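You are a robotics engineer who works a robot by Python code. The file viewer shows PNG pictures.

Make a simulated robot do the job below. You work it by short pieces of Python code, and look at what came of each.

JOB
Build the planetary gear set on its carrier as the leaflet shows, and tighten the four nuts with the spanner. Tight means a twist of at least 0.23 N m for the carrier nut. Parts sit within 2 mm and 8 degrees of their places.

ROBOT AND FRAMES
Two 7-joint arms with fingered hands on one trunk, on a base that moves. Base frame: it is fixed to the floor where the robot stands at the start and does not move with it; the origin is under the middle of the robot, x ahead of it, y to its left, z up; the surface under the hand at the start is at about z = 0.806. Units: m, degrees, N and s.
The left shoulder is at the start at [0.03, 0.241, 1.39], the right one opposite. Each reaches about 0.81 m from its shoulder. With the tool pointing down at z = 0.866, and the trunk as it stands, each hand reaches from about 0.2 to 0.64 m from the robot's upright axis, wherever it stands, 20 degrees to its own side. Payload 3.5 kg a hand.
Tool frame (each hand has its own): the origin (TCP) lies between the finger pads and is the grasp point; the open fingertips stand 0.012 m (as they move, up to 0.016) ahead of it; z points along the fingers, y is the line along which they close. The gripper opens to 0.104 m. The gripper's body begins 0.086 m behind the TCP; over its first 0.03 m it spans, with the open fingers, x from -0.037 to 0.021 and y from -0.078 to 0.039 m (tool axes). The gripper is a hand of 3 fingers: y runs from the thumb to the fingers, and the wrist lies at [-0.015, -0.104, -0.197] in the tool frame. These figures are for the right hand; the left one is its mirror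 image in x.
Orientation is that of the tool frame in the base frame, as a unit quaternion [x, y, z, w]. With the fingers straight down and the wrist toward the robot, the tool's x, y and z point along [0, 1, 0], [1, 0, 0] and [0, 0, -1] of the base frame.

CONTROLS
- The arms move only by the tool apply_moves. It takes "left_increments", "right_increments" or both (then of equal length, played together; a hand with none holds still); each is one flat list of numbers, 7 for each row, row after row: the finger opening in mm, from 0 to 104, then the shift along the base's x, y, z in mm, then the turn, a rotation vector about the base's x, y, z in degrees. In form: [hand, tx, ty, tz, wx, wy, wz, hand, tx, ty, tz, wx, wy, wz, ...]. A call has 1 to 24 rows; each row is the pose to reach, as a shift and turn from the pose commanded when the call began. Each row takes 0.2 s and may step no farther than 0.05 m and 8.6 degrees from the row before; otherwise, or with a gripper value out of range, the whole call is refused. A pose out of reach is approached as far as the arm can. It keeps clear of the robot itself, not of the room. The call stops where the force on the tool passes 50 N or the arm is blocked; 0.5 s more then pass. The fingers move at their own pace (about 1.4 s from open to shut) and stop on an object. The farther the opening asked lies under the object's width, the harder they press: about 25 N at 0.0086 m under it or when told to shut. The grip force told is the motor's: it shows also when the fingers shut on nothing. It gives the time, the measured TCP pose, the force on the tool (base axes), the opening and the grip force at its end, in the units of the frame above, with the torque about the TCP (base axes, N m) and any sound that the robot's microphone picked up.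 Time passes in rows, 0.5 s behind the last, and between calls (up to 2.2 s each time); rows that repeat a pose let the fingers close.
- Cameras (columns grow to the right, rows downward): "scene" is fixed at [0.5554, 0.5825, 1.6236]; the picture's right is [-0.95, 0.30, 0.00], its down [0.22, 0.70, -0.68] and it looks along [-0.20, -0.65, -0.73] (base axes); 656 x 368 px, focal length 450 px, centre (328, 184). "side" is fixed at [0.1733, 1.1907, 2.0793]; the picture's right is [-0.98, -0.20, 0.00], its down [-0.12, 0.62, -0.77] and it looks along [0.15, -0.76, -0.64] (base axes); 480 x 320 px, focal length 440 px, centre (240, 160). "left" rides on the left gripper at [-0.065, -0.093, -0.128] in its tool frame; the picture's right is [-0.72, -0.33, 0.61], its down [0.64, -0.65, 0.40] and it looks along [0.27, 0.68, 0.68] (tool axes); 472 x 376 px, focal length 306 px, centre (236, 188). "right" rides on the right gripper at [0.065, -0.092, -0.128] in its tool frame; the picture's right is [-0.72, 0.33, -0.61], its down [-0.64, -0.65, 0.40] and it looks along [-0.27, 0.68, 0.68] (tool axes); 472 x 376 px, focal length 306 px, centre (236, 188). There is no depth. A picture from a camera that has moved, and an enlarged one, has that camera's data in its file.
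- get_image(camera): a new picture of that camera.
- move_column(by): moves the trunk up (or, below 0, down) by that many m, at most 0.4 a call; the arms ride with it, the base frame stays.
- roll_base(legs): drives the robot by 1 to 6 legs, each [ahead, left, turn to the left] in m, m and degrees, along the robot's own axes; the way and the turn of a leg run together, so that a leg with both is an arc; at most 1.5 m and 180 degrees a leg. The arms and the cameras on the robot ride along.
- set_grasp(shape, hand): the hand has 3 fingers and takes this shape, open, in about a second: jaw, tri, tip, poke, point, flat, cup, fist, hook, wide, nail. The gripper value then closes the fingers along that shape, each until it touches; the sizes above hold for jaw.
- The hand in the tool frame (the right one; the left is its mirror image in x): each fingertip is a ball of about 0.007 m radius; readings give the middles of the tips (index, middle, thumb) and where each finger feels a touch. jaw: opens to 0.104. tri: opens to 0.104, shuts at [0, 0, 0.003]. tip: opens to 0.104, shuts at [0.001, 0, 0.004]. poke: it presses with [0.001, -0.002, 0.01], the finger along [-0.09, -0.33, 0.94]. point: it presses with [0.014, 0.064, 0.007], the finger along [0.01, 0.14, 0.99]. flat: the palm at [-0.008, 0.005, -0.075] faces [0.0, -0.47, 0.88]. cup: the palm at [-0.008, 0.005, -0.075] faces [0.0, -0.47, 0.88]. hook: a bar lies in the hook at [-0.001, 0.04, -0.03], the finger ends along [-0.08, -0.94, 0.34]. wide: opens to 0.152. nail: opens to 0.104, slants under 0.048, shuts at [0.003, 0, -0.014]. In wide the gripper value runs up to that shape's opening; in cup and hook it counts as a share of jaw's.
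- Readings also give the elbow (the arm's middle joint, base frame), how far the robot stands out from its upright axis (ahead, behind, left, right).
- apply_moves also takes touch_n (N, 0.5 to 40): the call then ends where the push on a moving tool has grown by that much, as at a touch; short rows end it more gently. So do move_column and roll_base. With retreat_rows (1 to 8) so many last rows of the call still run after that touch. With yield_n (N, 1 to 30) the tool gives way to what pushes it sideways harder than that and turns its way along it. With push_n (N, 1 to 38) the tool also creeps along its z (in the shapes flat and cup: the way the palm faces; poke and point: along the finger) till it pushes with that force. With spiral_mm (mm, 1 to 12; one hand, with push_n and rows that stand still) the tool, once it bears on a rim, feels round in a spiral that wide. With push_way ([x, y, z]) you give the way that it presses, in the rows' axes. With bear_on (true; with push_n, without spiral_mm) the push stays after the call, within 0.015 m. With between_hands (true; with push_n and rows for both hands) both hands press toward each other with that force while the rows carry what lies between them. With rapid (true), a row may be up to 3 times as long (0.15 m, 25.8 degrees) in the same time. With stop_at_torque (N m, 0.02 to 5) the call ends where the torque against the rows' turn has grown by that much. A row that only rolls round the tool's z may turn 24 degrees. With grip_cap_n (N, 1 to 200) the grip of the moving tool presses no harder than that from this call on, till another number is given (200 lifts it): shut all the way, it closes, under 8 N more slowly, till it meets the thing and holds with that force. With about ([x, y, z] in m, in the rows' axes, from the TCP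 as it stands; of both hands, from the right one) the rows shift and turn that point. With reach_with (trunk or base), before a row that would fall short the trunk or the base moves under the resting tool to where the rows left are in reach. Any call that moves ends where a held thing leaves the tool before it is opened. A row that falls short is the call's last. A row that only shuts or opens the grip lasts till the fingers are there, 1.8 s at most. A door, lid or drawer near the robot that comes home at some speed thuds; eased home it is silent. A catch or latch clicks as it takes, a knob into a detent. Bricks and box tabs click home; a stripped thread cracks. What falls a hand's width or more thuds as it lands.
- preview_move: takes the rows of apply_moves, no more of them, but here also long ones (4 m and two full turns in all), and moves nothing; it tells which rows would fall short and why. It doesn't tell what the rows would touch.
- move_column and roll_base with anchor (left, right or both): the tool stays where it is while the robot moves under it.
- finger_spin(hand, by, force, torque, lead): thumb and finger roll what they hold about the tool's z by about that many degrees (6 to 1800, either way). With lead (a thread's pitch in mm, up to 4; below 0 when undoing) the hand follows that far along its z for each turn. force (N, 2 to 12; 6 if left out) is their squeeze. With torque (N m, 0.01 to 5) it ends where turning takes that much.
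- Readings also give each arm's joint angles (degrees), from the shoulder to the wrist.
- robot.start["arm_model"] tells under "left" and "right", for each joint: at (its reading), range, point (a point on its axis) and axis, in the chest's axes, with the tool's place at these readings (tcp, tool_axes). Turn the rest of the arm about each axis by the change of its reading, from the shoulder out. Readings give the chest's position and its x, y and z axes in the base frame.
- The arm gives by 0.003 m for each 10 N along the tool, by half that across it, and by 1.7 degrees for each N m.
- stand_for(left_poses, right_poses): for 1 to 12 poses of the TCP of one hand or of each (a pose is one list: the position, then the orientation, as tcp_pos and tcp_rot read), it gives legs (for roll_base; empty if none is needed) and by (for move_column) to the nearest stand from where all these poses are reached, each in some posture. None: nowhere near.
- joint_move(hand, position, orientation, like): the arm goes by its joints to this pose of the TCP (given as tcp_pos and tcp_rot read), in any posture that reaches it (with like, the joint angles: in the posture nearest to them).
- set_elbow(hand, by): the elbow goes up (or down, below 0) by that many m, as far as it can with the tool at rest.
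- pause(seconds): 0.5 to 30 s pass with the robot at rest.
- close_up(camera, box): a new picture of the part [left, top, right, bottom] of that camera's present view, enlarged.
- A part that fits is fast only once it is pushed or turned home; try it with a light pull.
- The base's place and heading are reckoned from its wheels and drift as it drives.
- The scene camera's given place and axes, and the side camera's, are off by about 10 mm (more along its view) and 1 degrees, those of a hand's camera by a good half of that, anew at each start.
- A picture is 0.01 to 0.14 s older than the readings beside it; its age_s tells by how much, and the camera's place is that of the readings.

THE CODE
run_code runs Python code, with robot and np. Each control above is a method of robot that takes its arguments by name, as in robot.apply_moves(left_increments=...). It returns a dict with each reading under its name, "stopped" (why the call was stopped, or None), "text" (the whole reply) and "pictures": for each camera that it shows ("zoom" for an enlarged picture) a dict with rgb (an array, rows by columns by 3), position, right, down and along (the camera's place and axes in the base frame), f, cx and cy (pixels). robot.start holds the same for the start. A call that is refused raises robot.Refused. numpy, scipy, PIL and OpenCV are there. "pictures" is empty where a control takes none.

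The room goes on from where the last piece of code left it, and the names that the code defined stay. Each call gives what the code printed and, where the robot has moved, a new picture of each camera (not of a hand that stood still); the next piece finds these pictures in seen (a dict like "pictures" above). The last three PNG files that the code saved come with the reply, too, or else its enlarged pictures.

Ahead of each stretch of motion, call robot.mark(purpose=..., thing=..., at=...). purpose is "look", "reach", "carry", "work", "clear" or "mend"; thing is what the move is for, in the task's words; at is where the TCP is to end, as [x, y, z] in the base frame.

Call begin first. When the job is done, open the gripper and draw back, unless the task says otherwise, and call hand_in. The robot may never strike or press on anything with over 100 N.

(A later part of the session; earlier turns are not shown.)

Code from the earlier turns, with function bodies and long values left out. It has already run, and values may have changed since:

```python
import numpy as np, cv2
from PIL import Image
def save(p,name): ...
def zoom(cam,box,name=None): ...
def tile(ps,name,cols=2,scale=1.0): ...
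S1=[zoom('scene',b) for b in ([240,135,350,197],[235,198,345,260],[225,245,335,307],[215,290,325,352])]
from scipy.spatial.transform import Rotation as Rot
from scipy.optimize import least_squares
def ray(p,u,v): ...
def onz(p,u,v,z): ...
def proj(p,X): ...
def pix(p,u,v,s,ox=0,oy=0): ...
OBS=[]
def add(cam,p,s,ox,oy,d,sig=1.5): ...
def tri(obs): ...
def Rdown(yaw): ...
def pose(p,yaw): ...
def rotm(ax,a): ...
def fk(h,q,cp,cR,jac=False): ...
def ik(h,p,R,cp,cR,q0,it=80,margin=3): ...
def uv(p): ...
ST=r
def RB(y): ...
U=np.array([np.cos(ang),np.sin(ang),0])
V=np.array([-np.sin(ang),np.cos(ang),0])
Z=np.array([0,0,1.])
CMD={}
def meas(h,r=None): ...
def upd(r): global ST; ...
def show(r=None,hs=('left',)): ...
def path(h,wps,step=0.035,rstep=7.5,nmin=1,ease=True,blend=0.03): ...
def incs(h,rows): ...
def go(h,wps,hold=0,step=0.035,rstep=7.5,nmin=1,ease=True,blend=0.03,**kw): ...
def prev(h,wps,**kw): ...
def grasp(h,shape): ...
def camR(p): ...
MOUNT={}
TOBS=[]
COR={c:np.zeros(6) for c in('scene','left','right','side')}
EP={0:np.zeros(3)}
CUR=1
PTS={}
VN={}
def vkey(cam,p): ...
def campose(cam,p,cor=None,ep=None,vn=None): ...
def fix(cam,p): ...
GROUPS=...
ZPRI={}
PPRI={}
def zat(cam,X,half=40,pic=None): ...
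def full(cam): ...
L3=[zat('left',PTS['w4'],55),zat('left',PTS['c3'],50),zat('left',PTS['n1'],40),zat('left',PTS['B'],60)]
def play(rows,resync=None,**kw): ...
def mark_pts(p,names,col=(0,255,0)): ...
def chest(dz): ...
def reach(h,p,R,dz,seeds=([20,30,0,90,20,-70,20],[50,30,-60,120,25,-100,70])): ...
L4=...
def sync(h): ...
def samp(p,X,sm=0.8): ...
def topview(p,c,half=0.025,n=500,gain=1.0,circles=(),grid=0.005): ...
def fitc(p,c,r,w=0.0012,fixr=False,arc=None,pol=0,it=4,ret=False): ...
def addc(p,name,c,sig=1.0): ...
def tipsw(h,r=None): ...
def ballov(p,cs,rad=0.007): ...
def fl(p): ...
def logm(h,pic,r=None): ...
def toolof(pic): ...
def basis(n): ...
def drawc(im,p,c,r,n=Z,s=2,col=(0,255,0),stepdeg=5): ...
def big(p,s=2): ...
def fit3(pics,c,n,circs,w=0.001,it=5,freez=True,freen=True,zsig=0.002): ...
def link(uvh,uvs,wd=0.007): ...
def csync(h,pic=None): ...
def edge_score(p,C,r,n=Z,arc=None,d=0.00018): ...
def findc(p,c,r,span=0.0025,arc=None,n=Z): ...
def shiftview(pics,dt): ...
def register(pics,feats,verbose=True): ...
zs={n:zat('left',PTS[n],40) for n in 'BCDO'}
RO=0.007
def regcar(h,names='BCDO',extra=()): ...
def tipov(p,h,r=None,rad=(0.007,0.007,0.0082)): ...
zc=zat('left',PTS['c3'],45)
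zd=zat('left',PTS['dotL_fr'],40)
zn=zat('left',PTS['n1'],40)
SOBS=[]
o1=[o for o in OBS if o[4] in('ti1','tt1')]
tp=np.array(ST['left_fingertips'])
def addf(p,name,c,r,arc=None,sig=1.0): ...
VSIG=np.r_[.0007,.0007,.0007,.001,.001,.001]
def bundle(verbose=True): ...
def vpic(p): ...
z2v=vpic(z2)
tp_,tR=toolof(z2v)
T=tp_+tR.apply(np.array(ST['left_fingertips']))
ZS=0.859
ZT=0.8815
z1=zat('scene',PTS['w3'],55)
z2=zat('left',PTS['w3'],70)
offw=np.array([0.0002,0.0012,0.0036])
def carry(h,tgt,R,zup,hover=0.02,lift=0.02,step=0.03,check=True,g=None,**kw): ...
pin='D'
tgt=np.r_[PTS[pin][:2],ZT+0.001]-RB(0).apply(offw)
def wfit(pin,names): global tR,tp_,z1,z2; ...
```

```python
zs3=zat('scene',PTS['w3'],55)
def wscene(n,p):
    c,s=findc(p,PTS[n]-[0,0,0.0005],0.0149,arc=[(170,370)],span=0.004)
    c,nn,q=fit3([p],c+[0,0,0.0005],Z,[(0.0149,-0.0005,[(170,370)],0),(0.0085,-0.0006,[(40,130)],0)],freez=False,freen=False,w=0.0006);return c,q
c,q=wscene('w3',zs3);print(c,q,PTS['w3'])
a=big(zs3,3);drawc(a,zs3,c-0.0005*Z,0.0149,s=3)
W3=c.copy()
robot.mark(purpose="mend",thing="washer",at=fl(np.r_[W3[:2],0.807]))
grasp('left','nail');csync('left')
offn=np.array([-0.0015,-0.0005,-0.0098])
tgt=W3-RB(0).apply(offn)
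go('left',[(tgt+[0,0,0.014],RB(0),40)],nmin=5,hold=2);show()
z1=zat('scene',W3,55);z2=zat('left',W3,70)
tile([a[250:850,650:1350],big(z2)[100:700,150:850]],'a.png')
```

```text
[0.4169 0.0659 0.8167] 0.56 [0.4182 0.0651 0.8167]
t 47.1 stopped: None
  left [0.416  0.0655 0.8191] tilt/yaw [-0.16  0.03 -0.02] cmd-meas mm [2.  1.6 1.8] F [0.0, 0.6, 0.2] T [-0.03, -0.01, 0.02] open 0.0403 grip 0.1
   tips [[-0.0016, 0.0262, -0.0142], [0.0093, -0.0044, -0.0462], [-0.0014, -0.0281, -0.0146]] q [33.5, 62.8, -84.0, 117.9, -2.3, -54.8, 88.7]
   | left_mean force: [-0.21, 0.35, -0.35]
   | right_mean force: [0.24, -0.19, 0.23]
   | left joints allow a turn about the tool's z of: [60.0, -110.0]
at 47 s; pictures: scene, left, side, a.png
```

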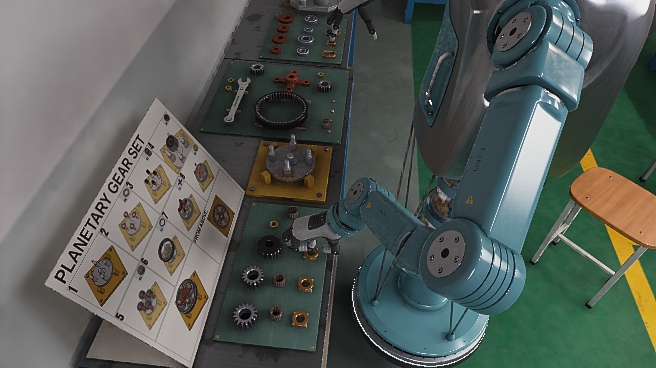

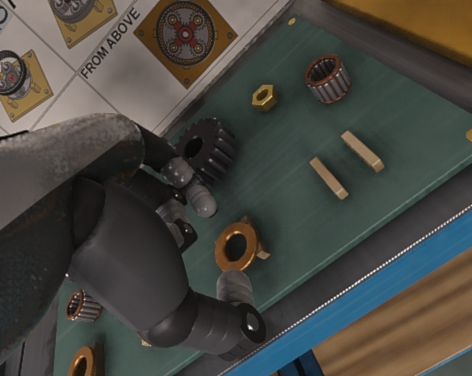

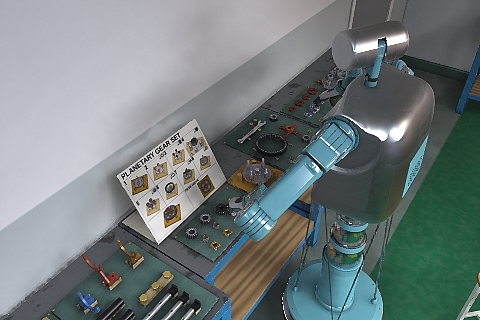

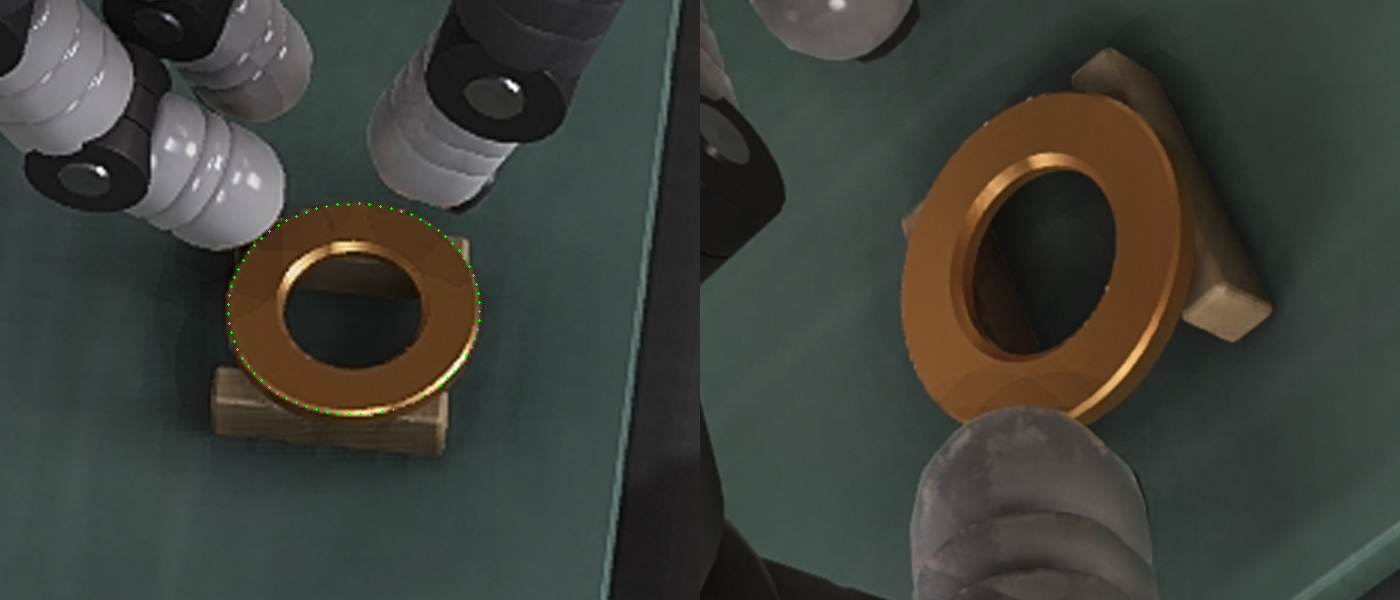

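```python
def regmat(W,others=('c3','dotL_fr')):
    global z2
    z2=zat('left',W,70);logm('left',z2);fs=[(z2,W-[0,0,0.0005],0.0149,[(-60,150)])]
    for n in others:
        p=zat('left',PTS[n],42)
        fs.append((p,PTS[n],0.00315) if n.startswith('dot') else (p,PTS[n]-[0,0,0.0005],0.0111,[(-50,130)]))
    register([f[0] for f in fs],fs);p,R=toolof(z2)
    print('true',p,'cmd-true',((CMD['left']['p']-p)*1e3).round(2),'washer in tool',R.inv().apply(W-p));return p,R
tp_,tR=regmat(W3)
CMD['left'].update(p=tp_.copy(),R=tR)
go('left',[(tgt,RB(0),40)],step=0.006);show()
tp_,tR=regmat(W3)
z1=zat('scene',W3,55)
tile([big(z1,3)[250:850,650:1350],big(z2)[100:700,150:850]],'a.png')
```

```text
weak [ 0.425  -0.0493  0.8246] 0.3
view shift mm [-1.51  0.54 -1.17] resid mm [ 0.15  0.03 -0.12 -0.04] [np.float64(0.76), np.float64(0.69)]
true [0.4163 0.0672 0.8181] cmd-true [ 1.74 -0.18  2.74] washer in tool [-0.001   0.0012  0.0015]
t 48.1 stopped: None
  left [0.4177 0.0666 0.8092] tilt/yaw [-0.16  0.03 -0.02] cmd-meas mm [ 0.3  0.5 -2.3] F [-1.4, -0.8, -0.6] T [0.01, 0.0, -0.01] open 0.0405 grip 0.1
   tips [[-0.0008, 0.0268, -0.0138], [0.0093, -0.0044, -0.0462], [-0.0014, -0.0281, -0.0146]] q [32.8, 61.6, -84.0, 115.7, -3.3, -53.8, 89.2]
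   | left joints allow a turn about the tool's z of: [70.0, -120.0]
view shift mm [-0.28  1.21  1.27] resid mm [ 0.05  0.06  0.06 -0.4  -0.44  0.04] [np.float64(0.8), np.float64(0.87), np.float64(0.82)]
true [0.4169 0.0666 0.8098] cmd-true [ 1.11  0.41 -2.93] washer in tool [-0.0007  0.0003 -0.0069]
at 48 s; pictures: scene, left, side, a.png
```

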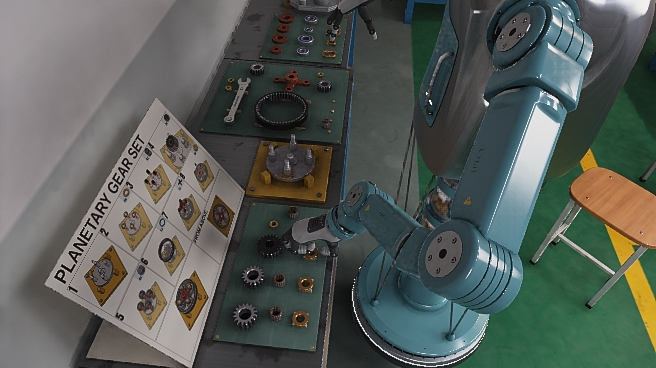

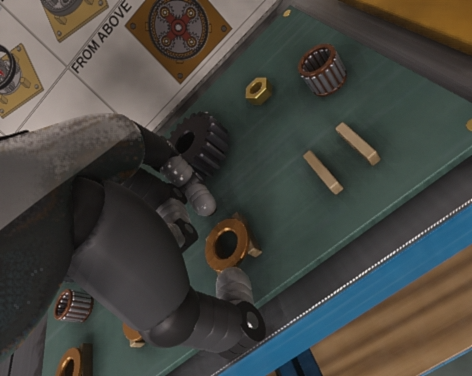

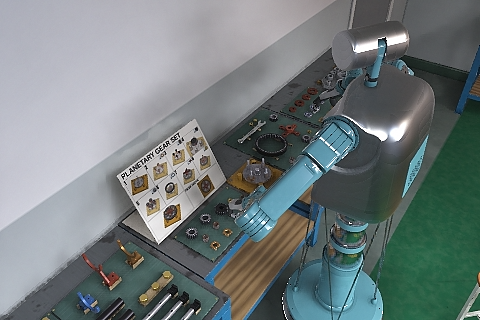

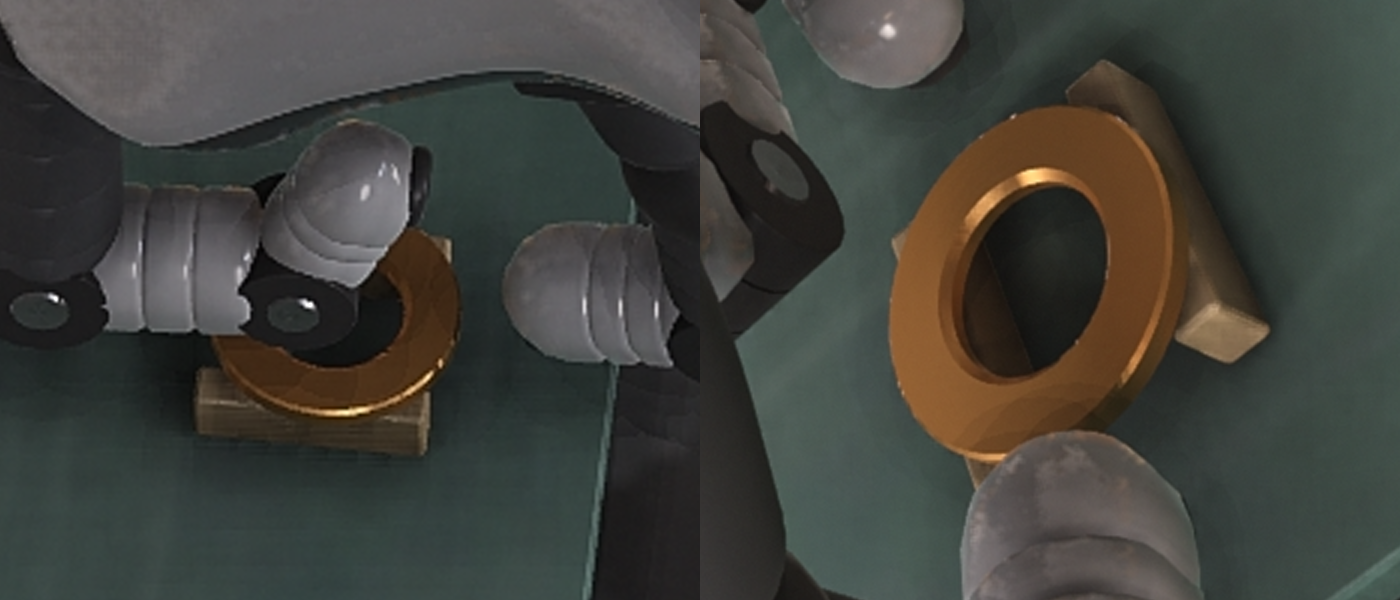

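```python
def azim(p,c):
    d=np.array(c)-fix(p['cam'],p)['position'];return np.degrees(np.arctan2(d@V,d@U))
def far(p,c,w=95): a=azim(p,c);return [(a-w,a+w)]
def near(p,c,w=45): a=azim(p,c)+180;return [(a-w,a+w)]
def feat(p,n,X=None):
    X=PTS[n] if X is None else X
    if n.startswith('dot'): return (p,X,0.00315)
    if n[0]=='c': return (p,X-[0,0,0.0005],0.0111,far(p,X))
    if n[0]=='w': return (p,X-[0,0,0.0005],0.0149,far(p,X))
    if n in'ABCD': return (p,X,0.00398)
    if n=='O': return (p,X,RO)
# refine the parts' places from the scene camera's sharp pictures
for n,p in(('c1',S1[3]),('c2',S1[2]),('c3',S1[1]),('w1',S1[3]),('w2',S1[2])):
    f_=feat(p,n);c1,s=findc(p,f_[1],f_[2],arc=f_[3]);c2,r2,q=fitc(p,c1,f_[2],w=0.0005,fixr=True,arc=f_[3]);print(n,((c2-f_[1])*1e3).round(2),q)
zl={n:zat('left',PTS[n],42) for n in('c3','dotL_fr','c2','w1','dotL_nr')}
for p in zl.values(): p['position']=z2['position'].copy();p['pos0']=z2['pos0'].copy()
fs=[feat(z2,'w',W3)]+[feat(zl[n],n) for n in('c3','dotL_fr','c2')]
register([z2]+list(zl.values()),fs);tp_,tR=toolof(z2);print(tp_,tR.inv().apply(W3-tp_))
ims=[]
for f_ in fs:
    im=big(f_[0],1.5);drawc(im,f_[0],f_[1],f_[2],s=1.5);ims.append(im)
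tile(ims,'a.png')
cpn=np.array(ST['chest position']);cRn=np.array(ST['chest axes']).T
for q in([33.5,62.8,-84.0,117.9,-2.3,-54.8,88.7],[32.8,61.6,-84.0,115.7,-3.3,-53.8,89.2],[35.5,54.9,-87.5,114.1,-3.4,-59.5,90.1],[35.3,55.1,-87.4,114.0,-4.1,-58.9,90.6],[35.5,62.8,-85.8,117.8,-1.5,-54.5,89.3],[37.3,64.7,-85.8,121.6,0.9,-56.8,87.8]):
    print(fk('left',q,cpn,cRn)[0])
```

```text
c1 [0.43 0.4  0.  ] 0.58
c2 [0.79 2.8  0.  ] 0.42
c3 [1.15 2.32 0.  ] 0.33
w1 [-0.07 -0.11  0.  ] 0.64
w2 [-0.02 -0.11  0.  ] 0.77
view shift mm [-0.48  0.32  0.25] resid mm [-0.    0.53  0.   -0.26 -0.54  0.09  1.62 -0.11] [np.float64(0.81), np.float64(0.88), np.float64(0.76), np.float64(0.38)]
[0.4164 0.067  0.81  ] [-0.0008  0.0009 -0.0066]
[0.4168 0.0679 0.8194]
[0.418  0.0672 0.8094]
[0.4061 0.0333 0.8005]
[0.4073 0.0331 0.8007]
[0.4179 0.0659 0.8204]
[0.4175 0.0669 0.8392]
at 48 s; pictures: a.png
```

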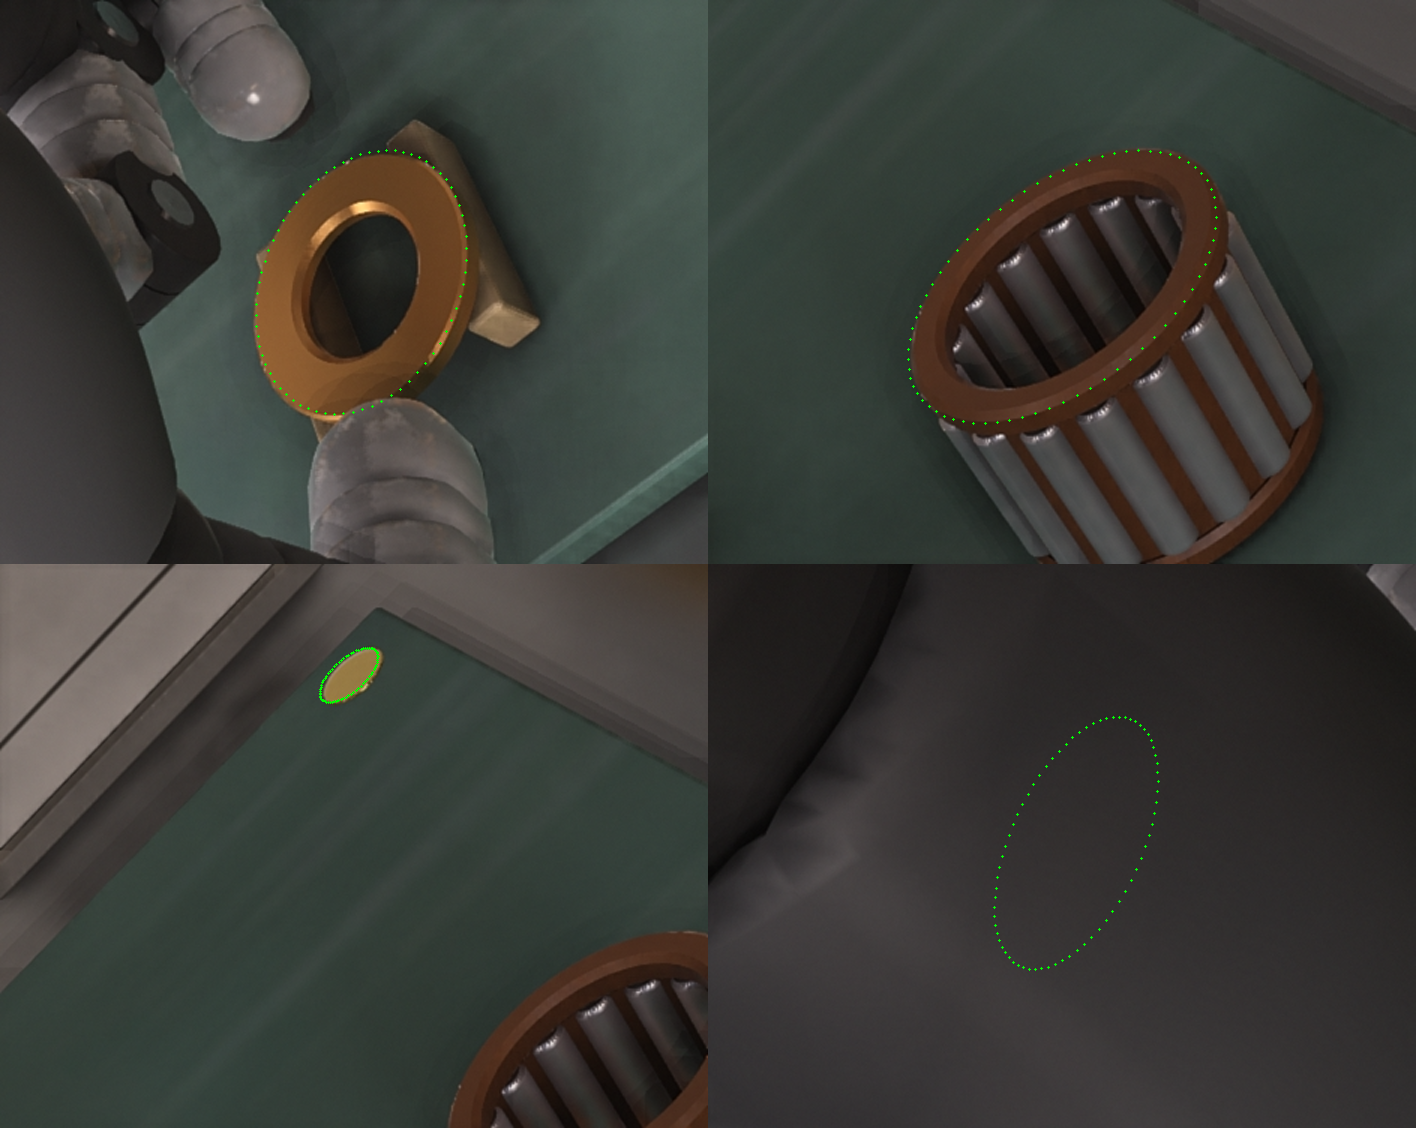

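```python
def fkp(h,r=None):
    r=r or ST
    return fk(h,r[h+'_joint angles'],CHEST[0],CHEST[1])[0]
CHEST=(cpn.copy(),cRn.copy())
p0=CMD['left']['p']
go('left',[(p0-0.0018*Z+0.0006*V+0.0006*U,None,None)],nmin=1)
print(fkp('left'))
go('left',[(None,None,0)],grip_cap_n=5);show()
z2=zat('left',W3,70);a=big(z2)[100:700,150:850]
robot.mark(purpose="carry",thing="washer",at=fl(np.r_[PTS['D'][:2],0.853]))
c=CMD['left']
play({'left':[(c['p']+[0,0,z],c['R'],0) for z in(0.004,0.012,0.020)]});show()
z2=zat('left',meas('left')[0]+[0,0,0.009],70)
tile([a,big(z2)[100:700,150:850]],'a.png')
```

```text
[0.4192 0.0678 0.8073]
t 50.0 stopped: None
  left [0.4192 0.0662 0.8091] tilt/yaw [-0.16  0.03 -0.02] cmd-meas mm [-0.4  1.2 -4. ] F [-1.3, -0.1, 1.2] T [0.0, 0.01, -0.01] open 0.023 grip 5.3
   tips [[-0.0018, 0.018, -0.0128], [0.0095, -0.0033, -0.052], [-0.0017, -0.0212, -0.014]] q [32.7, 61.6, -83.9, 115.3, -3.3, -53.3, 89.2]
   | left_mean force: [-0.08, 0.06, 0.68]
   | left_touch: [[-0.0009, 0.0128, -0.0081], -, [-0.0008, -0.0165, -0.0063]]
   | right_mean force: [0.12, -0.03, -0.15]
   | left joints allow a turn about the tool's z of: [70.0, -120.0]
t 51.1 stopped: None
  left [0.4177 0.0671 0.8276] tilt/yaw [-0.16  0.03 -0.02] cmd-meas mm [ 1.1  0.3 -2.5] F [-0.1, -0.2, -0.4] T [0.01, 0.01, -0.01] open 0.0222 grip 5.0
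   tips [[-0.0018, 0.018, -0.0128], [0.0097, -0.0026, -0.0575], [-0.0017, -0.0211, -0.0144]] q [33.7, 63.7, -83.1, 119.3, -1.0, -55.3, 87.7]
   | left_touch: [[-0.0011, 0.0143, -0.0069], -, [-0.0002, -0.0158, -0.0077]]
   | left joints allow a turn about the tool's z of: [60.0, -110.0]
at 51 s; pictures: scene, left, side, a.png
```

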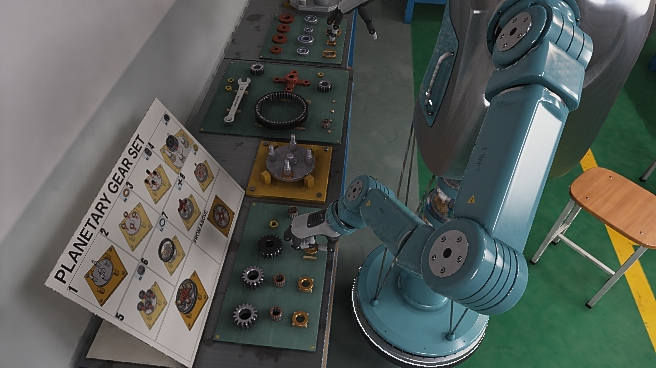

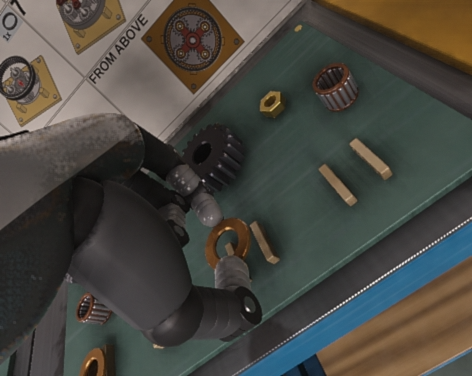

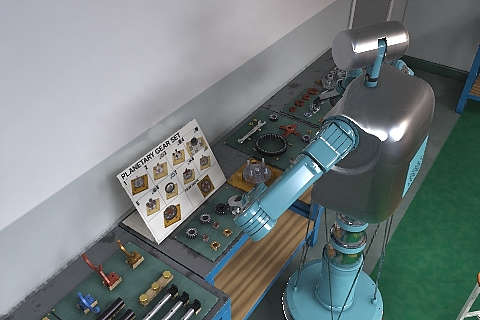

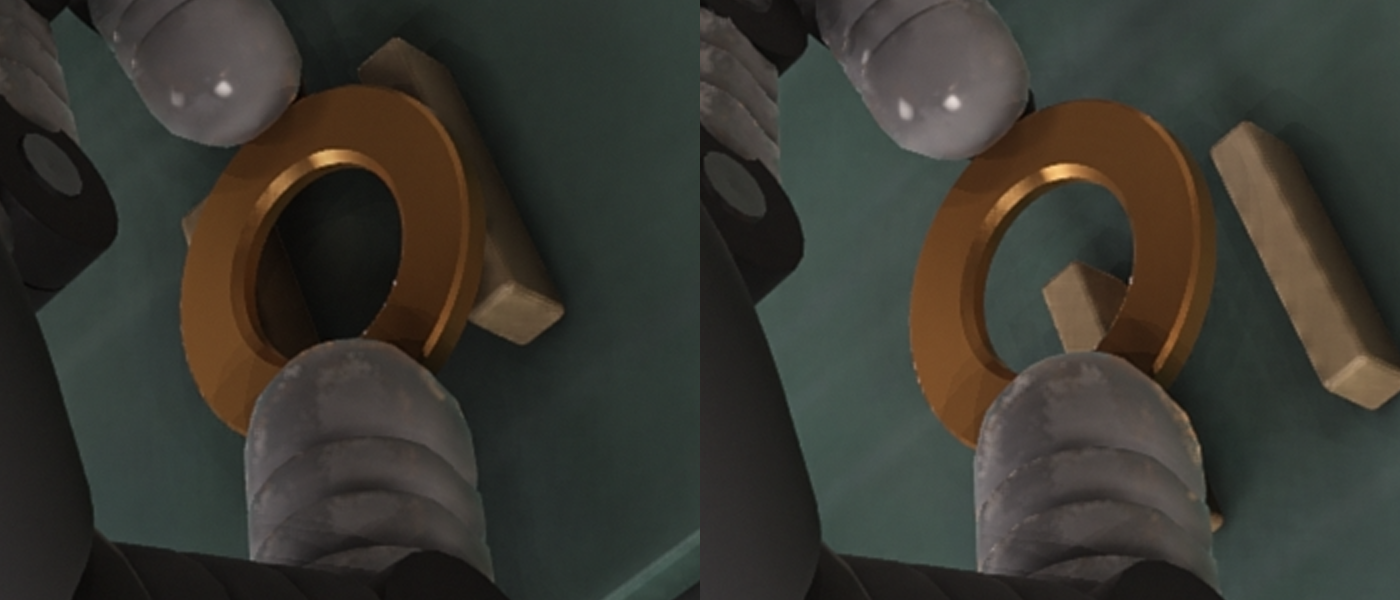

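```python
def fsync(h):
    """true pose guess from joint angles, reading and picture"""
    pic=full(h);logm(h,pic);p,R=toolof(pic);pm=meas(h)[0];pf=fkp(h)+FKO[h]
    CMD[h].update(p=0.5*pf+0.25*(p+pm),R=R);return CMD[h]['p']
FKO={'left':np.array([-0.0005,-0.0005,0.]),'right':np.zeros(3)}
fsync('left')
offw=np.array([-0.0013,-0.0005,-0.0098])
pin='D'
tgt=np.r_[PTS[pin][:2],ZT-0.002]-RB(0).apply(offw)
robot.mark(purpose="carry",thing="washer",at=fl(tgt+[0,0,-0.016]))
carry('left',tgt,RB(0),0.894,lift=0.012,step=0.028);show()
def wfit(pin,names,plot=True):
    global z1,z2,tp_,tR
    c0=meas('left')[0]+CMD['left']['R'].apply(offw)
    z1=zat('scene',c0,55);z2=zat('left',c0,70)
    tp_,tR=regcar('left',names,[z2]);print('fk-true',((fkp('left')-tp_)*1e3).round(1))
    c0=tp_+tR.apply(offw)
    WH=[(0.0149,-0.0005,[(-60,-20),(25,140)],0,0),(0.0085,-0.0006,[(225,300)],0,0),(0.0085,-0.0025,[(-20,90)],0,0),(0.0149,-0.0025,[(250,290)],0,0)]
    WS=[(0.0149,-0.0025,[(25,145)],0,1),(0.0085,-0.0006,[(50,150)],0,1)]
    for pics,cs in(([z2],WH),([z2,z1],WH+WS)):
        c,n,q=fit3(pics,c0,Z,cs,w=0.001,zsig=0.0005);print(c,n,q,'tool',tR.inv().apply(c-tp_),'off pin u,v',((c-PTS[pin])@U*1e3).round(2),((c-PTS[pin])@V*1e3).round(2));c0=c
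    a=big(z1,4);drawc(a,z1,PTS[pin],0.004,s=4);drawc(a,z1,c-0.0025*n,0.0149,n,s=4);drawc(a,z1,c-0.0006*n,0.0085,n,s=4)
    b=big(z2);drawc(b,z2,PTS[pin],0.004);drawc(b,z2,np.r_[PTS[pin][:2],ZS-0.0013],0.0079)
    for r_,dz in((0.0149,-0.0005),(0.0085,-0.0006),(0.0149,-0.0025),(0.0085,-0.0025)): drawc(b,z2,c+dz*n,r_,n,col=(0,255,0) if dz>-0.001 else (0,255,255))
    tile([a[440:1040,960:1660],b[80:680,150:850]],'a.png');return c,n
if not ST['stopped']: c,n=wfit(pin,'BCO')
```

```text
t 54.5 stopped: None
  left [ 0.3759 -0.2335  0.8692] tilt/yaw [ 0.28 -0.23 -0.09] cmd-meas mm [-0.9  1.9  0.5] F [-0.2, 0.3, -0.5] T [-0.01, 0.0, 0.02] open 0.0221 grip 5.3
   tips [[-0.0018, 0.018, -0.0128], [0.0097, -0.0026, -0.0575], [-0.0017, -0.0211, -0.0144]] q [48.7, 9.7, -83.6, 92.6, 9.2, -84.2, 82.4]
   | left_touch: [[-0.0015, 0.0135, -0.0069], -, [-0.0012, -0.016, -0.0068]]
   | left joints allow a turn about the tool's z of: [70.0, -60.0]
view shift mm [-3.36 -2.38  3.11] resid mm [-0.04  0.67 -0.06  0.01  0.5  -1.61] [np.float64(0.51), np.float64(0.54), np.float64(0.31)]
true tcp [ 0.3723 -0.2353  0.8735] cmd-true mm [ 2.66  3.73 -3.77]
fk-true [ 3.1  3.5 -3.9]
[ 0.374  -0.2364  0.881 ] [ 0.0505 -0.1178  0.9917] 0.39 tool [-0.0002  0.002  -0.0075] off pin u,v 1.57 -3.46
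[ 0.3738 -0.2366  0.881 ] [-0.0649  0.0478  0.9967] 0.3 tool [-0.0006  0.0019 -0.0076] off pin u,v 1.46 -3.8
at 55 s; pictures: scene, left, side, a.png
```

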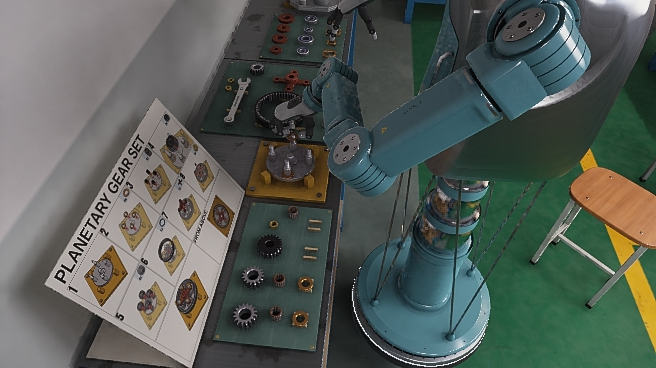

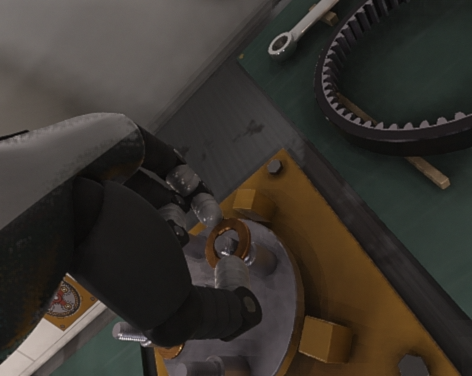

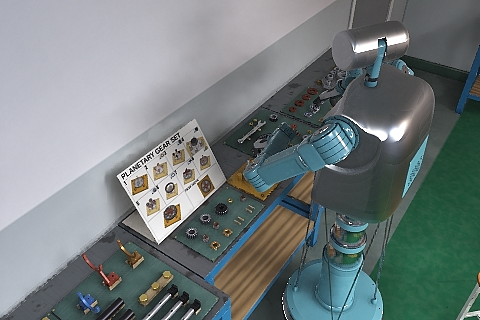

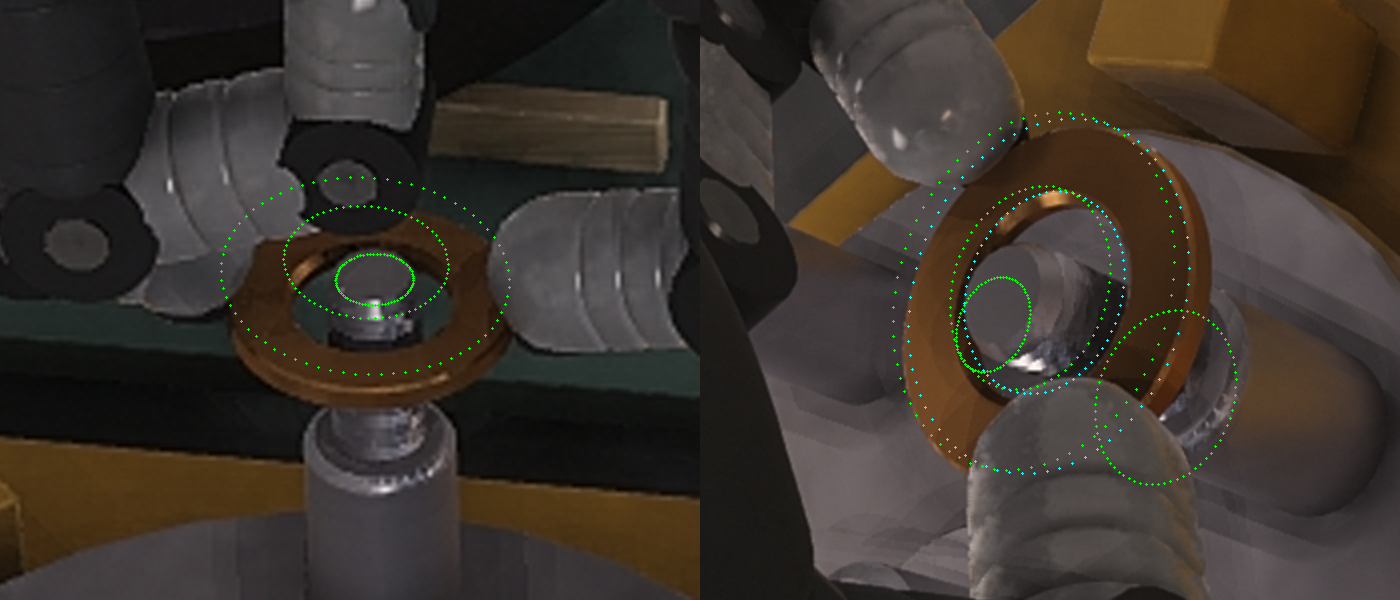

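```python
def register(pics,feats,verbose=True,prior=None,psig=0.0008,qmin=0.55):
    obs=[]
    if prior is not None: shiftview(pics,prior-toolof(pics[0])[0])
    for f_ in feats:
        p,c,r=f_[:3];arc=f_[3] if len(f_)>3 else None
        try:
            c1,s=findc(p,c,r,arc=arc,span=0.002);c2,r2,q=fitc(p,c1,r,w=0.0005,fixr=True,arc=arc)
        except Exception as e: s=q=0
        if q>qmin and s>3.5: obs.append((p,np.array(c),c2,q,s))
        elif verbose: print('  skip',np.round(c,3),q,round(s,1))
    def f(x):
        out=[]
        for p,c,c2,q,s in obs:
            o=fix(p['cam'],p)['position'];d=c2-o;P=o+x+d*((c[2]-o[2]-x[2])/d[2]);out+=list((P-c)[:2]/(0.0001+0.002*np.linalg.norm((c-toolof(p)[0])[:2])))
        return np.r_[out,x/psig]
    s=least_squares(f,np.zeros(3),x_scale=1e-3,loss='soft_l1');shiftview(pics,s.x)
    if verbose: print('view shift mm',(s.x*1e3).round(2),'resid',(s.fun[:-3]).round(1),[(float(o[3]),round(float(o[4]),1)) for o in obs])
    return s.x
def guess(h,pic): return 0.5*(fkp(h)+FKO[h])+0.25*(toolof(pic)[0]+meas(h)[0])
def regcar(h,names='ABCDO',extra=(),log=True):
    zs={n:zat(h,PTS[n],40) for n in names}
    p0=zs[names[0]]
    if log: logm(h,p0)
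    for e in extra: e['position']=p0['position'].copy();e.pop('pos0',None)
    register(list(zs.values())+list(extra),[feat(zs[n],n) for n in names],prior=guess(h,p0))
    p,R=toolof(p0);print('true tcp',p,'cmd-true mm',((CMD[h]['p']-p)*1e3).round(2),'fk-true',((fkp(h)-p)*1e3).round(1));return p,R
c,n=wfit(pin,['D','A','dotR_fl'])
```

```text
view shift mm [ 0.54  0.71 -0.86] resid [-0.2 -0.2  0.2  0.5  0.3 -0.1] [(0.76, 18.6), (0.86, 22.3), (0.62, 20.0)]
true tcp [ 0.3759 -0.2321  0.8688] cmd-true mm [-0.93  0.47  0.91] fk-true [-0.5  0.3  0.8]
fk-true [-0.5  0.3  0.8]
[ 0.3763 -0.2333  0.878 ] [ 0.0779 -0.1499  0.9856] 0.43 tool [-0.0009  0.0009 -0.0092] off pin u,v 2.44 0.25
[ 0.375  -0.2336  0.8789] [-0.0441  0.075   0.9962] 0.31 tool [-0.0018 -0.0002 -0.0101] off pin u,v 1.32 -0.59
at 55 s; pictures: a.png
```

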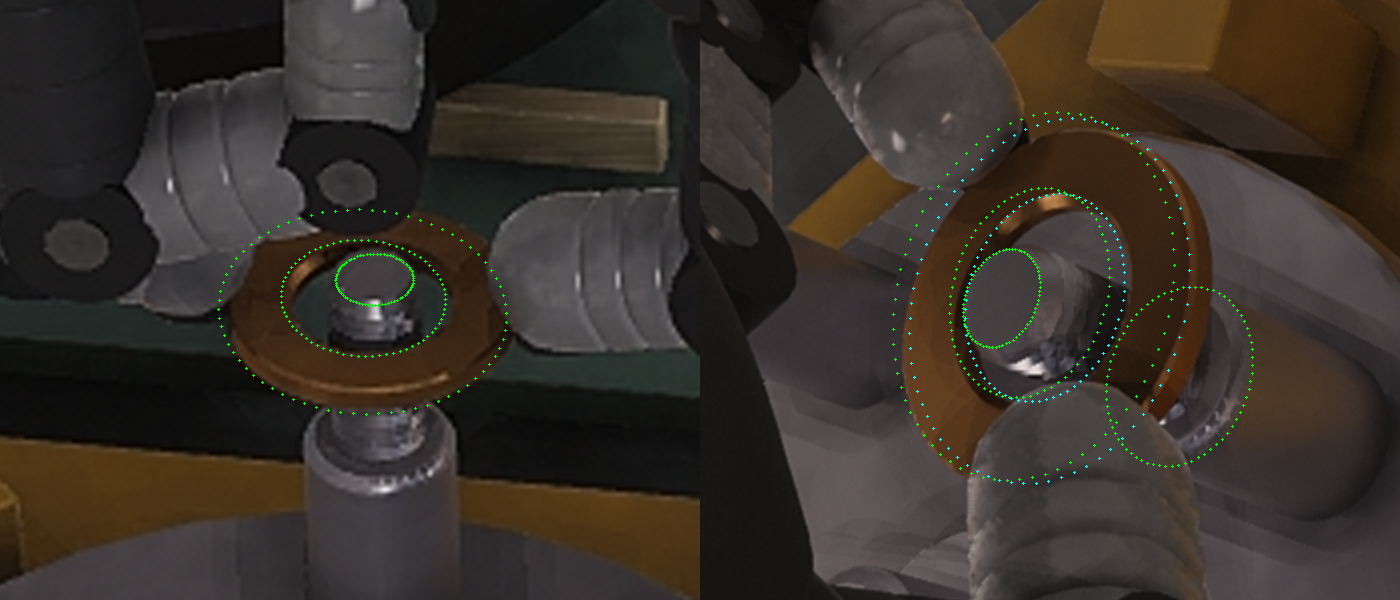

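```python
def search3(pics,c,n,circs,span=(0.002,0.002,0.002),step=0.0004):
    g=[np.arange(-s,s+1e-9,step) if s>0 else np.zeros(1) for s in span]
    C=(np.array(c)+g[0][:,None,None,None]*U+g[1][None,:,None,None]*V+g[2][None,None,:,None]*Z).reshape(-1,3);tot=np.zeros(len(C))
    for ci in circs:
        r,dz,arc,pol=ci[:4]
        for ip,p in enumerate(pics):
            if len(ci)>4 and ci[4]!=ip: continue
            tot+=edge_score(p,C+dz*np.array(n),r,np.array(n),arc,d=0.0003)*sum(b-a for a,b in arc)
    return C[tot.argmax()]
WTH=0.003
def wcircs():
    return [(0.0149,-0.0005,[(-60,-20),(25,140)],0,0),(0.0085,-0.0006,[(225,300)],0,0),(0.0085,-WTH+0.0005,[(-20,90)],0,0),(0.0149,-WTH+0.0005,[(235,290)],0,0)],[(0.0149,-WTH+0.0005,[(25,145)],0,1),(0.0085,-0.0006,[(50,150)],0,1)]
def wfit2(pin):
    WH,WS=wcircs();c0=search3([z2,z1],tp_+tR.apply(offw),Z,WH+WS)
    for pics,cs in(([z2],WH),([z2,z1],WH+WS)):
        c,n,q=fit3(pics,c0,Z,cs,w=0.0006,zsig=0.001);print(c,n,q,'tool',tR.inv().apply(c-tp_),'off pin u,v',((c-PTS[pin])@U*1e3).round(2),((c-PTS[pin])@V*1e3).round(2))
    a=big(z1,4);drawc(a,z1,PTS[pin],0.004,s=4);drawc(a,z1,c-(WTH-.0005)*n,0.0149,n,s=4);drawc(a,z1,c-0.0006*n,0.0085,n,s=4)
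    b=big(z2);drawc(b,z2,PTS[pin],0.004);drawc(b,z2,np.r_[PTS[pin][:2],ZS-0.0013],0.0079)
    for r_,dz in((0.0149,-0.0005),(0.0085,-0.0006),(0.0149,-WTH+.0005),(0.0085,-WTH+.0005)): drawc(b,z2,c+dz*n,r_,n,col=(0,255,0) if dz>-0.001 else (0,255,255))
    tile([a[440:1040,960:1660],b[80:680,150:850]],'a.png');return c,n
def wfit(pin,names):
    global z1,z2,tp_,tR
    c0=meas('left')[0]+CMD['left']['R'].apply(offw)
    z1=zat('scene',c0,55);z2=zat('left',c0,70)
    tp_,tR=regcar('left',names,[z2]);return wfit2(pin)
c,n=wfit2(pin)
```

```text
[ 0.3748 -0.2336  0.8768] [-0.019  -0.0646  0.9977] 0.54 tool [-0.0019 -0.0004 -0.008 ] off pin u,v 1.12 -0.66
[ 0.374  -0.2339  0.8777] [-0.0054 -0.0537  0.9985] 0.45 tool [-0.0024 -0.001  -0.0089] off pin u,v 0.51 -1.18
at 55 s; pictures: a.png
```

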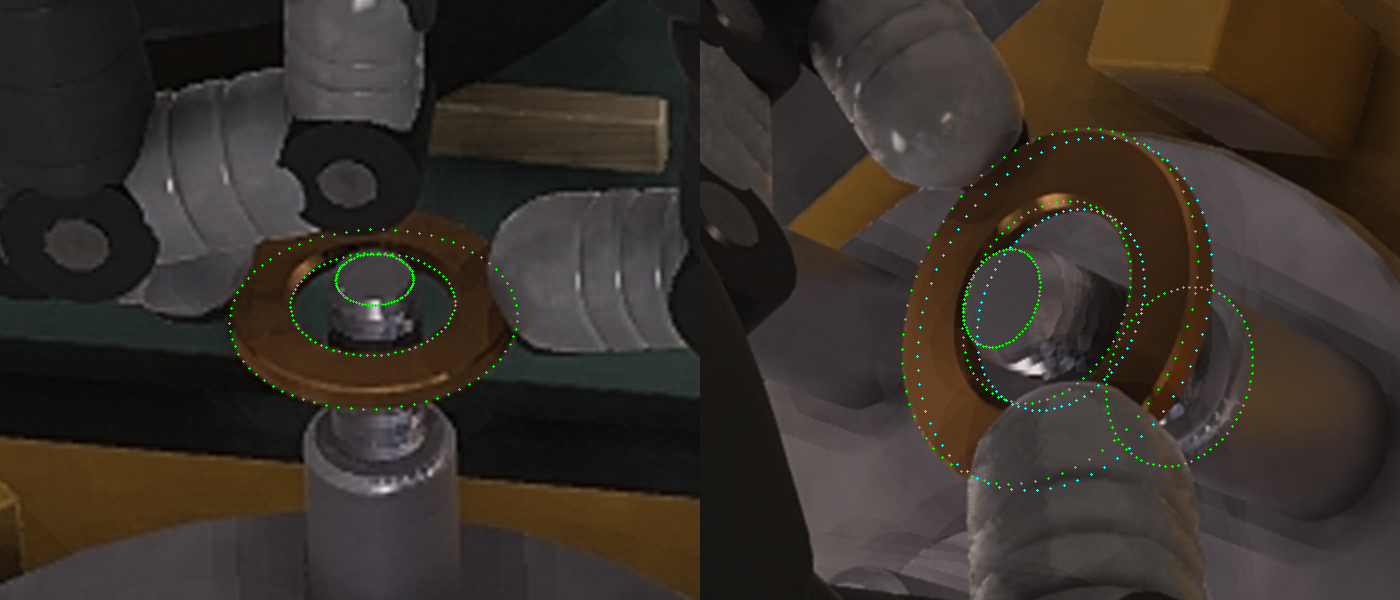

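```python
pw=vpic([o[1] for o in OBS if o[4]=='w3' and o[0]=='left'][0])
for k in list(pw):
    if k.startswith('_g'): pw.pop(k)
c0=PTS['w3'];az=azim(pw,c0)
def prof(p,c,ang,r0,r1,n=Z):
    a,b=basis(n);s=np.arange(r0,r1,0.00004);out=[]
    for t in np.radians(ang+np.arange(-6,7,3)):
        D=np.cos(t)*a+np.sin(t)*b;out.append(samp(p,c+s[:,None]*D,0.5))
    I=np.mean(out,0);g=np.linalg.norm(np.gradient(I,axis=0),axis=1)
    pk=[i for i in range(1,len(g)-1) if g[i]>g[i-1] and g[i]>=g[i+1] and g[i]>0.25*np.nanmax(g)]
    return [(round(float(s[i]*1e3),2),round(float(g[i]),1)) for i in pk]
d=c0-fix('left',pw)['position'];print('az',az,'tan',np.linalg.norm(d[:2])/-d[2])
for da in(0,90,270,230):
    print(da,prof(pw,c0,az+da,0.005,0.0195))
pw2=vpic(L3[0]);c0=PTS['w4'];az=azim(pw2,c0);d=c0-fix('left',pw2)['position'];print('az',az,'tan',np.linalg.norm(d[:2])/-d[2])
for da in(0,90,180,270):
    print(da,prof(pw2,c0,az+da,0.005,0.0195))
Image.fromarray(topview(pw,PTS['w3'],0.02,800,1.3)).save('a.png')
Image.fromarray(topview(z2,c,0.02,800,1.6,circles=[(np.r_[PTS[pin][:2],c[2]],0.008),(c,0.0085)])).save('b.png')
```

```text
az 34.747383232845024 tan 0.782597860973196
0 [(6.16, 6.8), (7.36, 7.3), (8.88, 3.1), (8.96, 2.9), (14.16, 2.0), (14.52, 4.6)]
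90 [(8.08, 5.6), (9.08, 5.0), (14.68, 10.2), (14.8, 9.3)]
270 [(8.12, 10.8), (9.12, 6.1), (15.04, 3.7), (17.96, 4.6)]
230 [(8.72, 7.0), (15.32, 7.8)]
az 57.89320028167089 tan 0.5487861273522301
0 [(7.28, 4.9), (8.12, 5.6), (9.4, 3.8), (15.08, 4.2)]
90 [(8.16, 13.3), (9.08, 4.9), (15.68, 3.8), (15.8, 3.8), (17.84, 6.8), (18.0, 6.3), (18.2, 5.7)]
180 [(8.28, 9.6), (14.24, 4.7), (14.8, 3.5), (15.84, 3.1)]
270 [(8.16, 9.9), (14.6, 6.8), (14.96, 5.1)]
at 55 s; pictures: a.png, b.png
```

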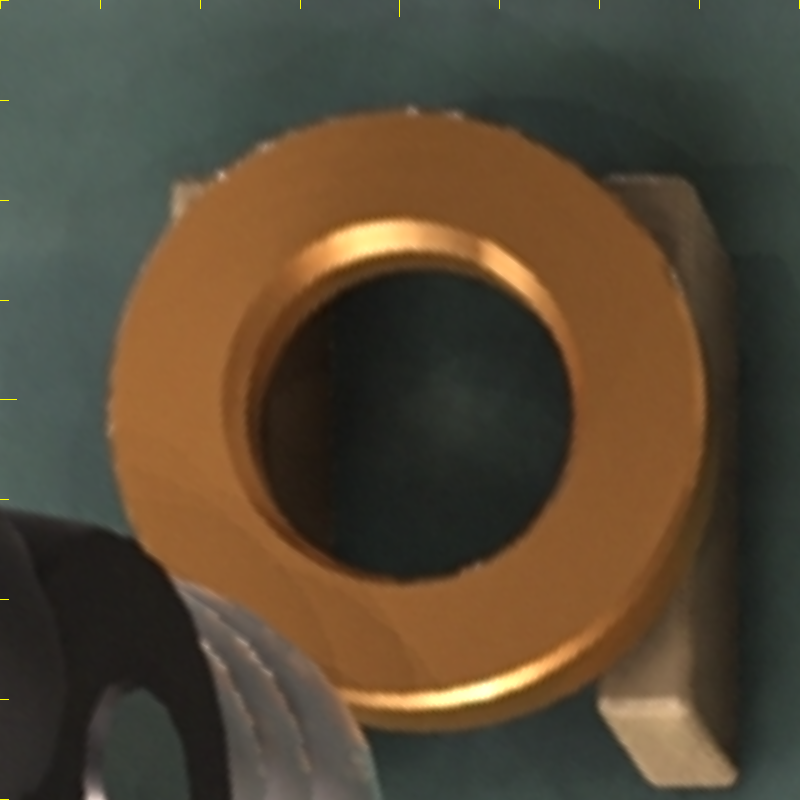

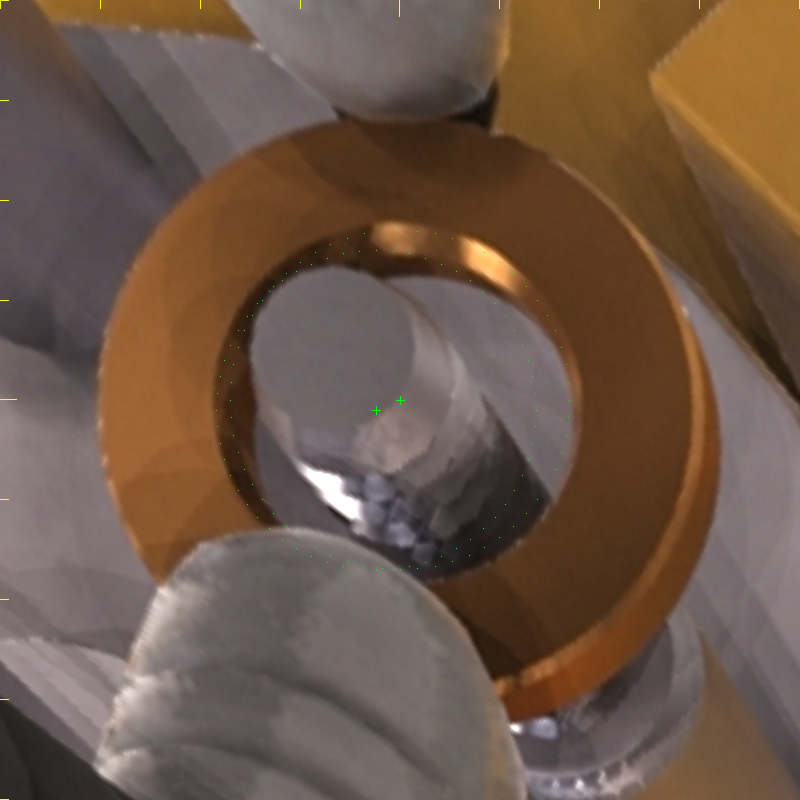

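```python
WC=[(0.015,-0.0006),(0.0082,-0.0009),(0.0082,-0.0021),(0.015,-0.0024)]
def wcircs():
    return [WC[0]+([(-60,-20),(25,140)],0,0),WC[1]+([(225,300)],0,0),WC[2]+([(-30,30)],0,0),WC[3]+([(235,290)],0,0)],[WC[3]+([(25,145)],0,1),WC[1]+([(50,150)],0,1)]
def wfit2(pin):
    WH,WS=wcircs();c0=search3([z2,z1],tp_+tR.apply(offw),Z,WH+WS)
    for pics,cs in(([z2],WH),([z2,z1],WH+WS)):
        c,n,q=fit3(pics,c0,Z,cs,w=0.0006,zsig=0.001);m=c-0.002*n;print(c,n,q,'tool',tR.inv().apply(c-tp_),'off pin u,v',((m-PTS[pin])@U*1e3).round(2),((m-PTS[pin])@V*1e3).round(2))
    a=big(z1,4);drawc(a,z1,PTS[pin],0.004,s=4)
    for r_,dz in(WC[3],WC[1]): drawc(a,z1,c+dz*n,r_,n,s=4)
    b=big(z2);drawc(b,z2,PTS[pin],0.004);drawc(b,z2,np.r_[PTS[pin][:2],ZS-0.0013],0.0079)
    for r_,dz in WC: drawc(b,z2,c+dz*n,r_,n,col=(0,255,0) if dz>-0.001 else (0,255,255))
    tile([a[440:1040,960:1660],b[80:680,150:850]],'a.png');return c,n
c,n=wfit2(pin)
m=c-0.002*n
d=np.r_[PTS[pin][:2]-m[:2],(ZS+0.0008+0.003)-c[2]];print(d)
CMD['left'].update(p=tp_.copy(),R=tR)
go('left',[(tp_+d*[1,1,0.4],None,None),(tp_+d,None,None)],step=0.006,blend=0.003,hold=1);show()
offw=tR.inv().apply(c-tp_)
import shutil;shutil.copy('a.png','b.png')
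c,n=wfit(pin,['D','A','dotR_fl'])
```

```text
[ 0.3754 -0.2335  0.8761] [-0.0225 -0.067   0.9975] 0.63 tool [-0.0015  0.0001 -0.0074] off pin u,v 1.62 -0.19
[ 0.3739 -0.2337  0.8777] [-0.0122 -0.0461  0.9989] 0.48 tool [-0.0023 -0.0012 -0.0089] off pin u,v 0.38 -0.99
[ 0.      0.0011 -0.0149]
t 55.8 stopped: None
  left [ 0.3758 -0.2313  0.8537] tilt/yaw [ 0.32 -0.07 -0.02] cmd-meas mm [0.2 0.3 0.2] F [0.2, -0.6, -0.4] T [0.0, -0.01, 0.01] open 0.0221 grip 5.0
   tips [[-0.0018, 0.018, -0.0128], [0.0097, -0.0026, -0.0575], [-0.0017, -0.0211, -0.0144]] q [47.5, 9.6, -84.2, 90.3, 7.9, -81.8, 82.9]
   | left_touch: [[-0.0007, 0.0138, -0.0074], -, [-0.0014, -0.0165, -0.0068]]
   | left joints allow a turn about the tool's z of: [70.0, -60.0]
view shift mm [ 0.93  0.09 -1.  ] resid [-0.4 -0.3  1.4  0.7 -0.2  0.3] [(0.96, 23.9), (0.79, 22.1), (0.58, 19.2)]
true tcp [ 0.3767 -0.2308  0.8531] cmd-true mm [-0.73 -0.23  0.88] fk-true [-0.4  0.6  0.8]
[ 0.3746 -0.2324  0.862 ] [-0.0222 -0.0359  0.9991] 0.61 tool [-0.0022 -0.0012 -0.009 ] off pin u,v 0.51 0.52
[ 0.3741 -0.2325  0.8626] [-0.0087 -0.039   0.9992] 0.44 tool [-0.0026 -0.0017 -0.0096] off pin u,v 0.01 0.18
at 56 s; pictures: scene, left, side, b.png, a.png
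```

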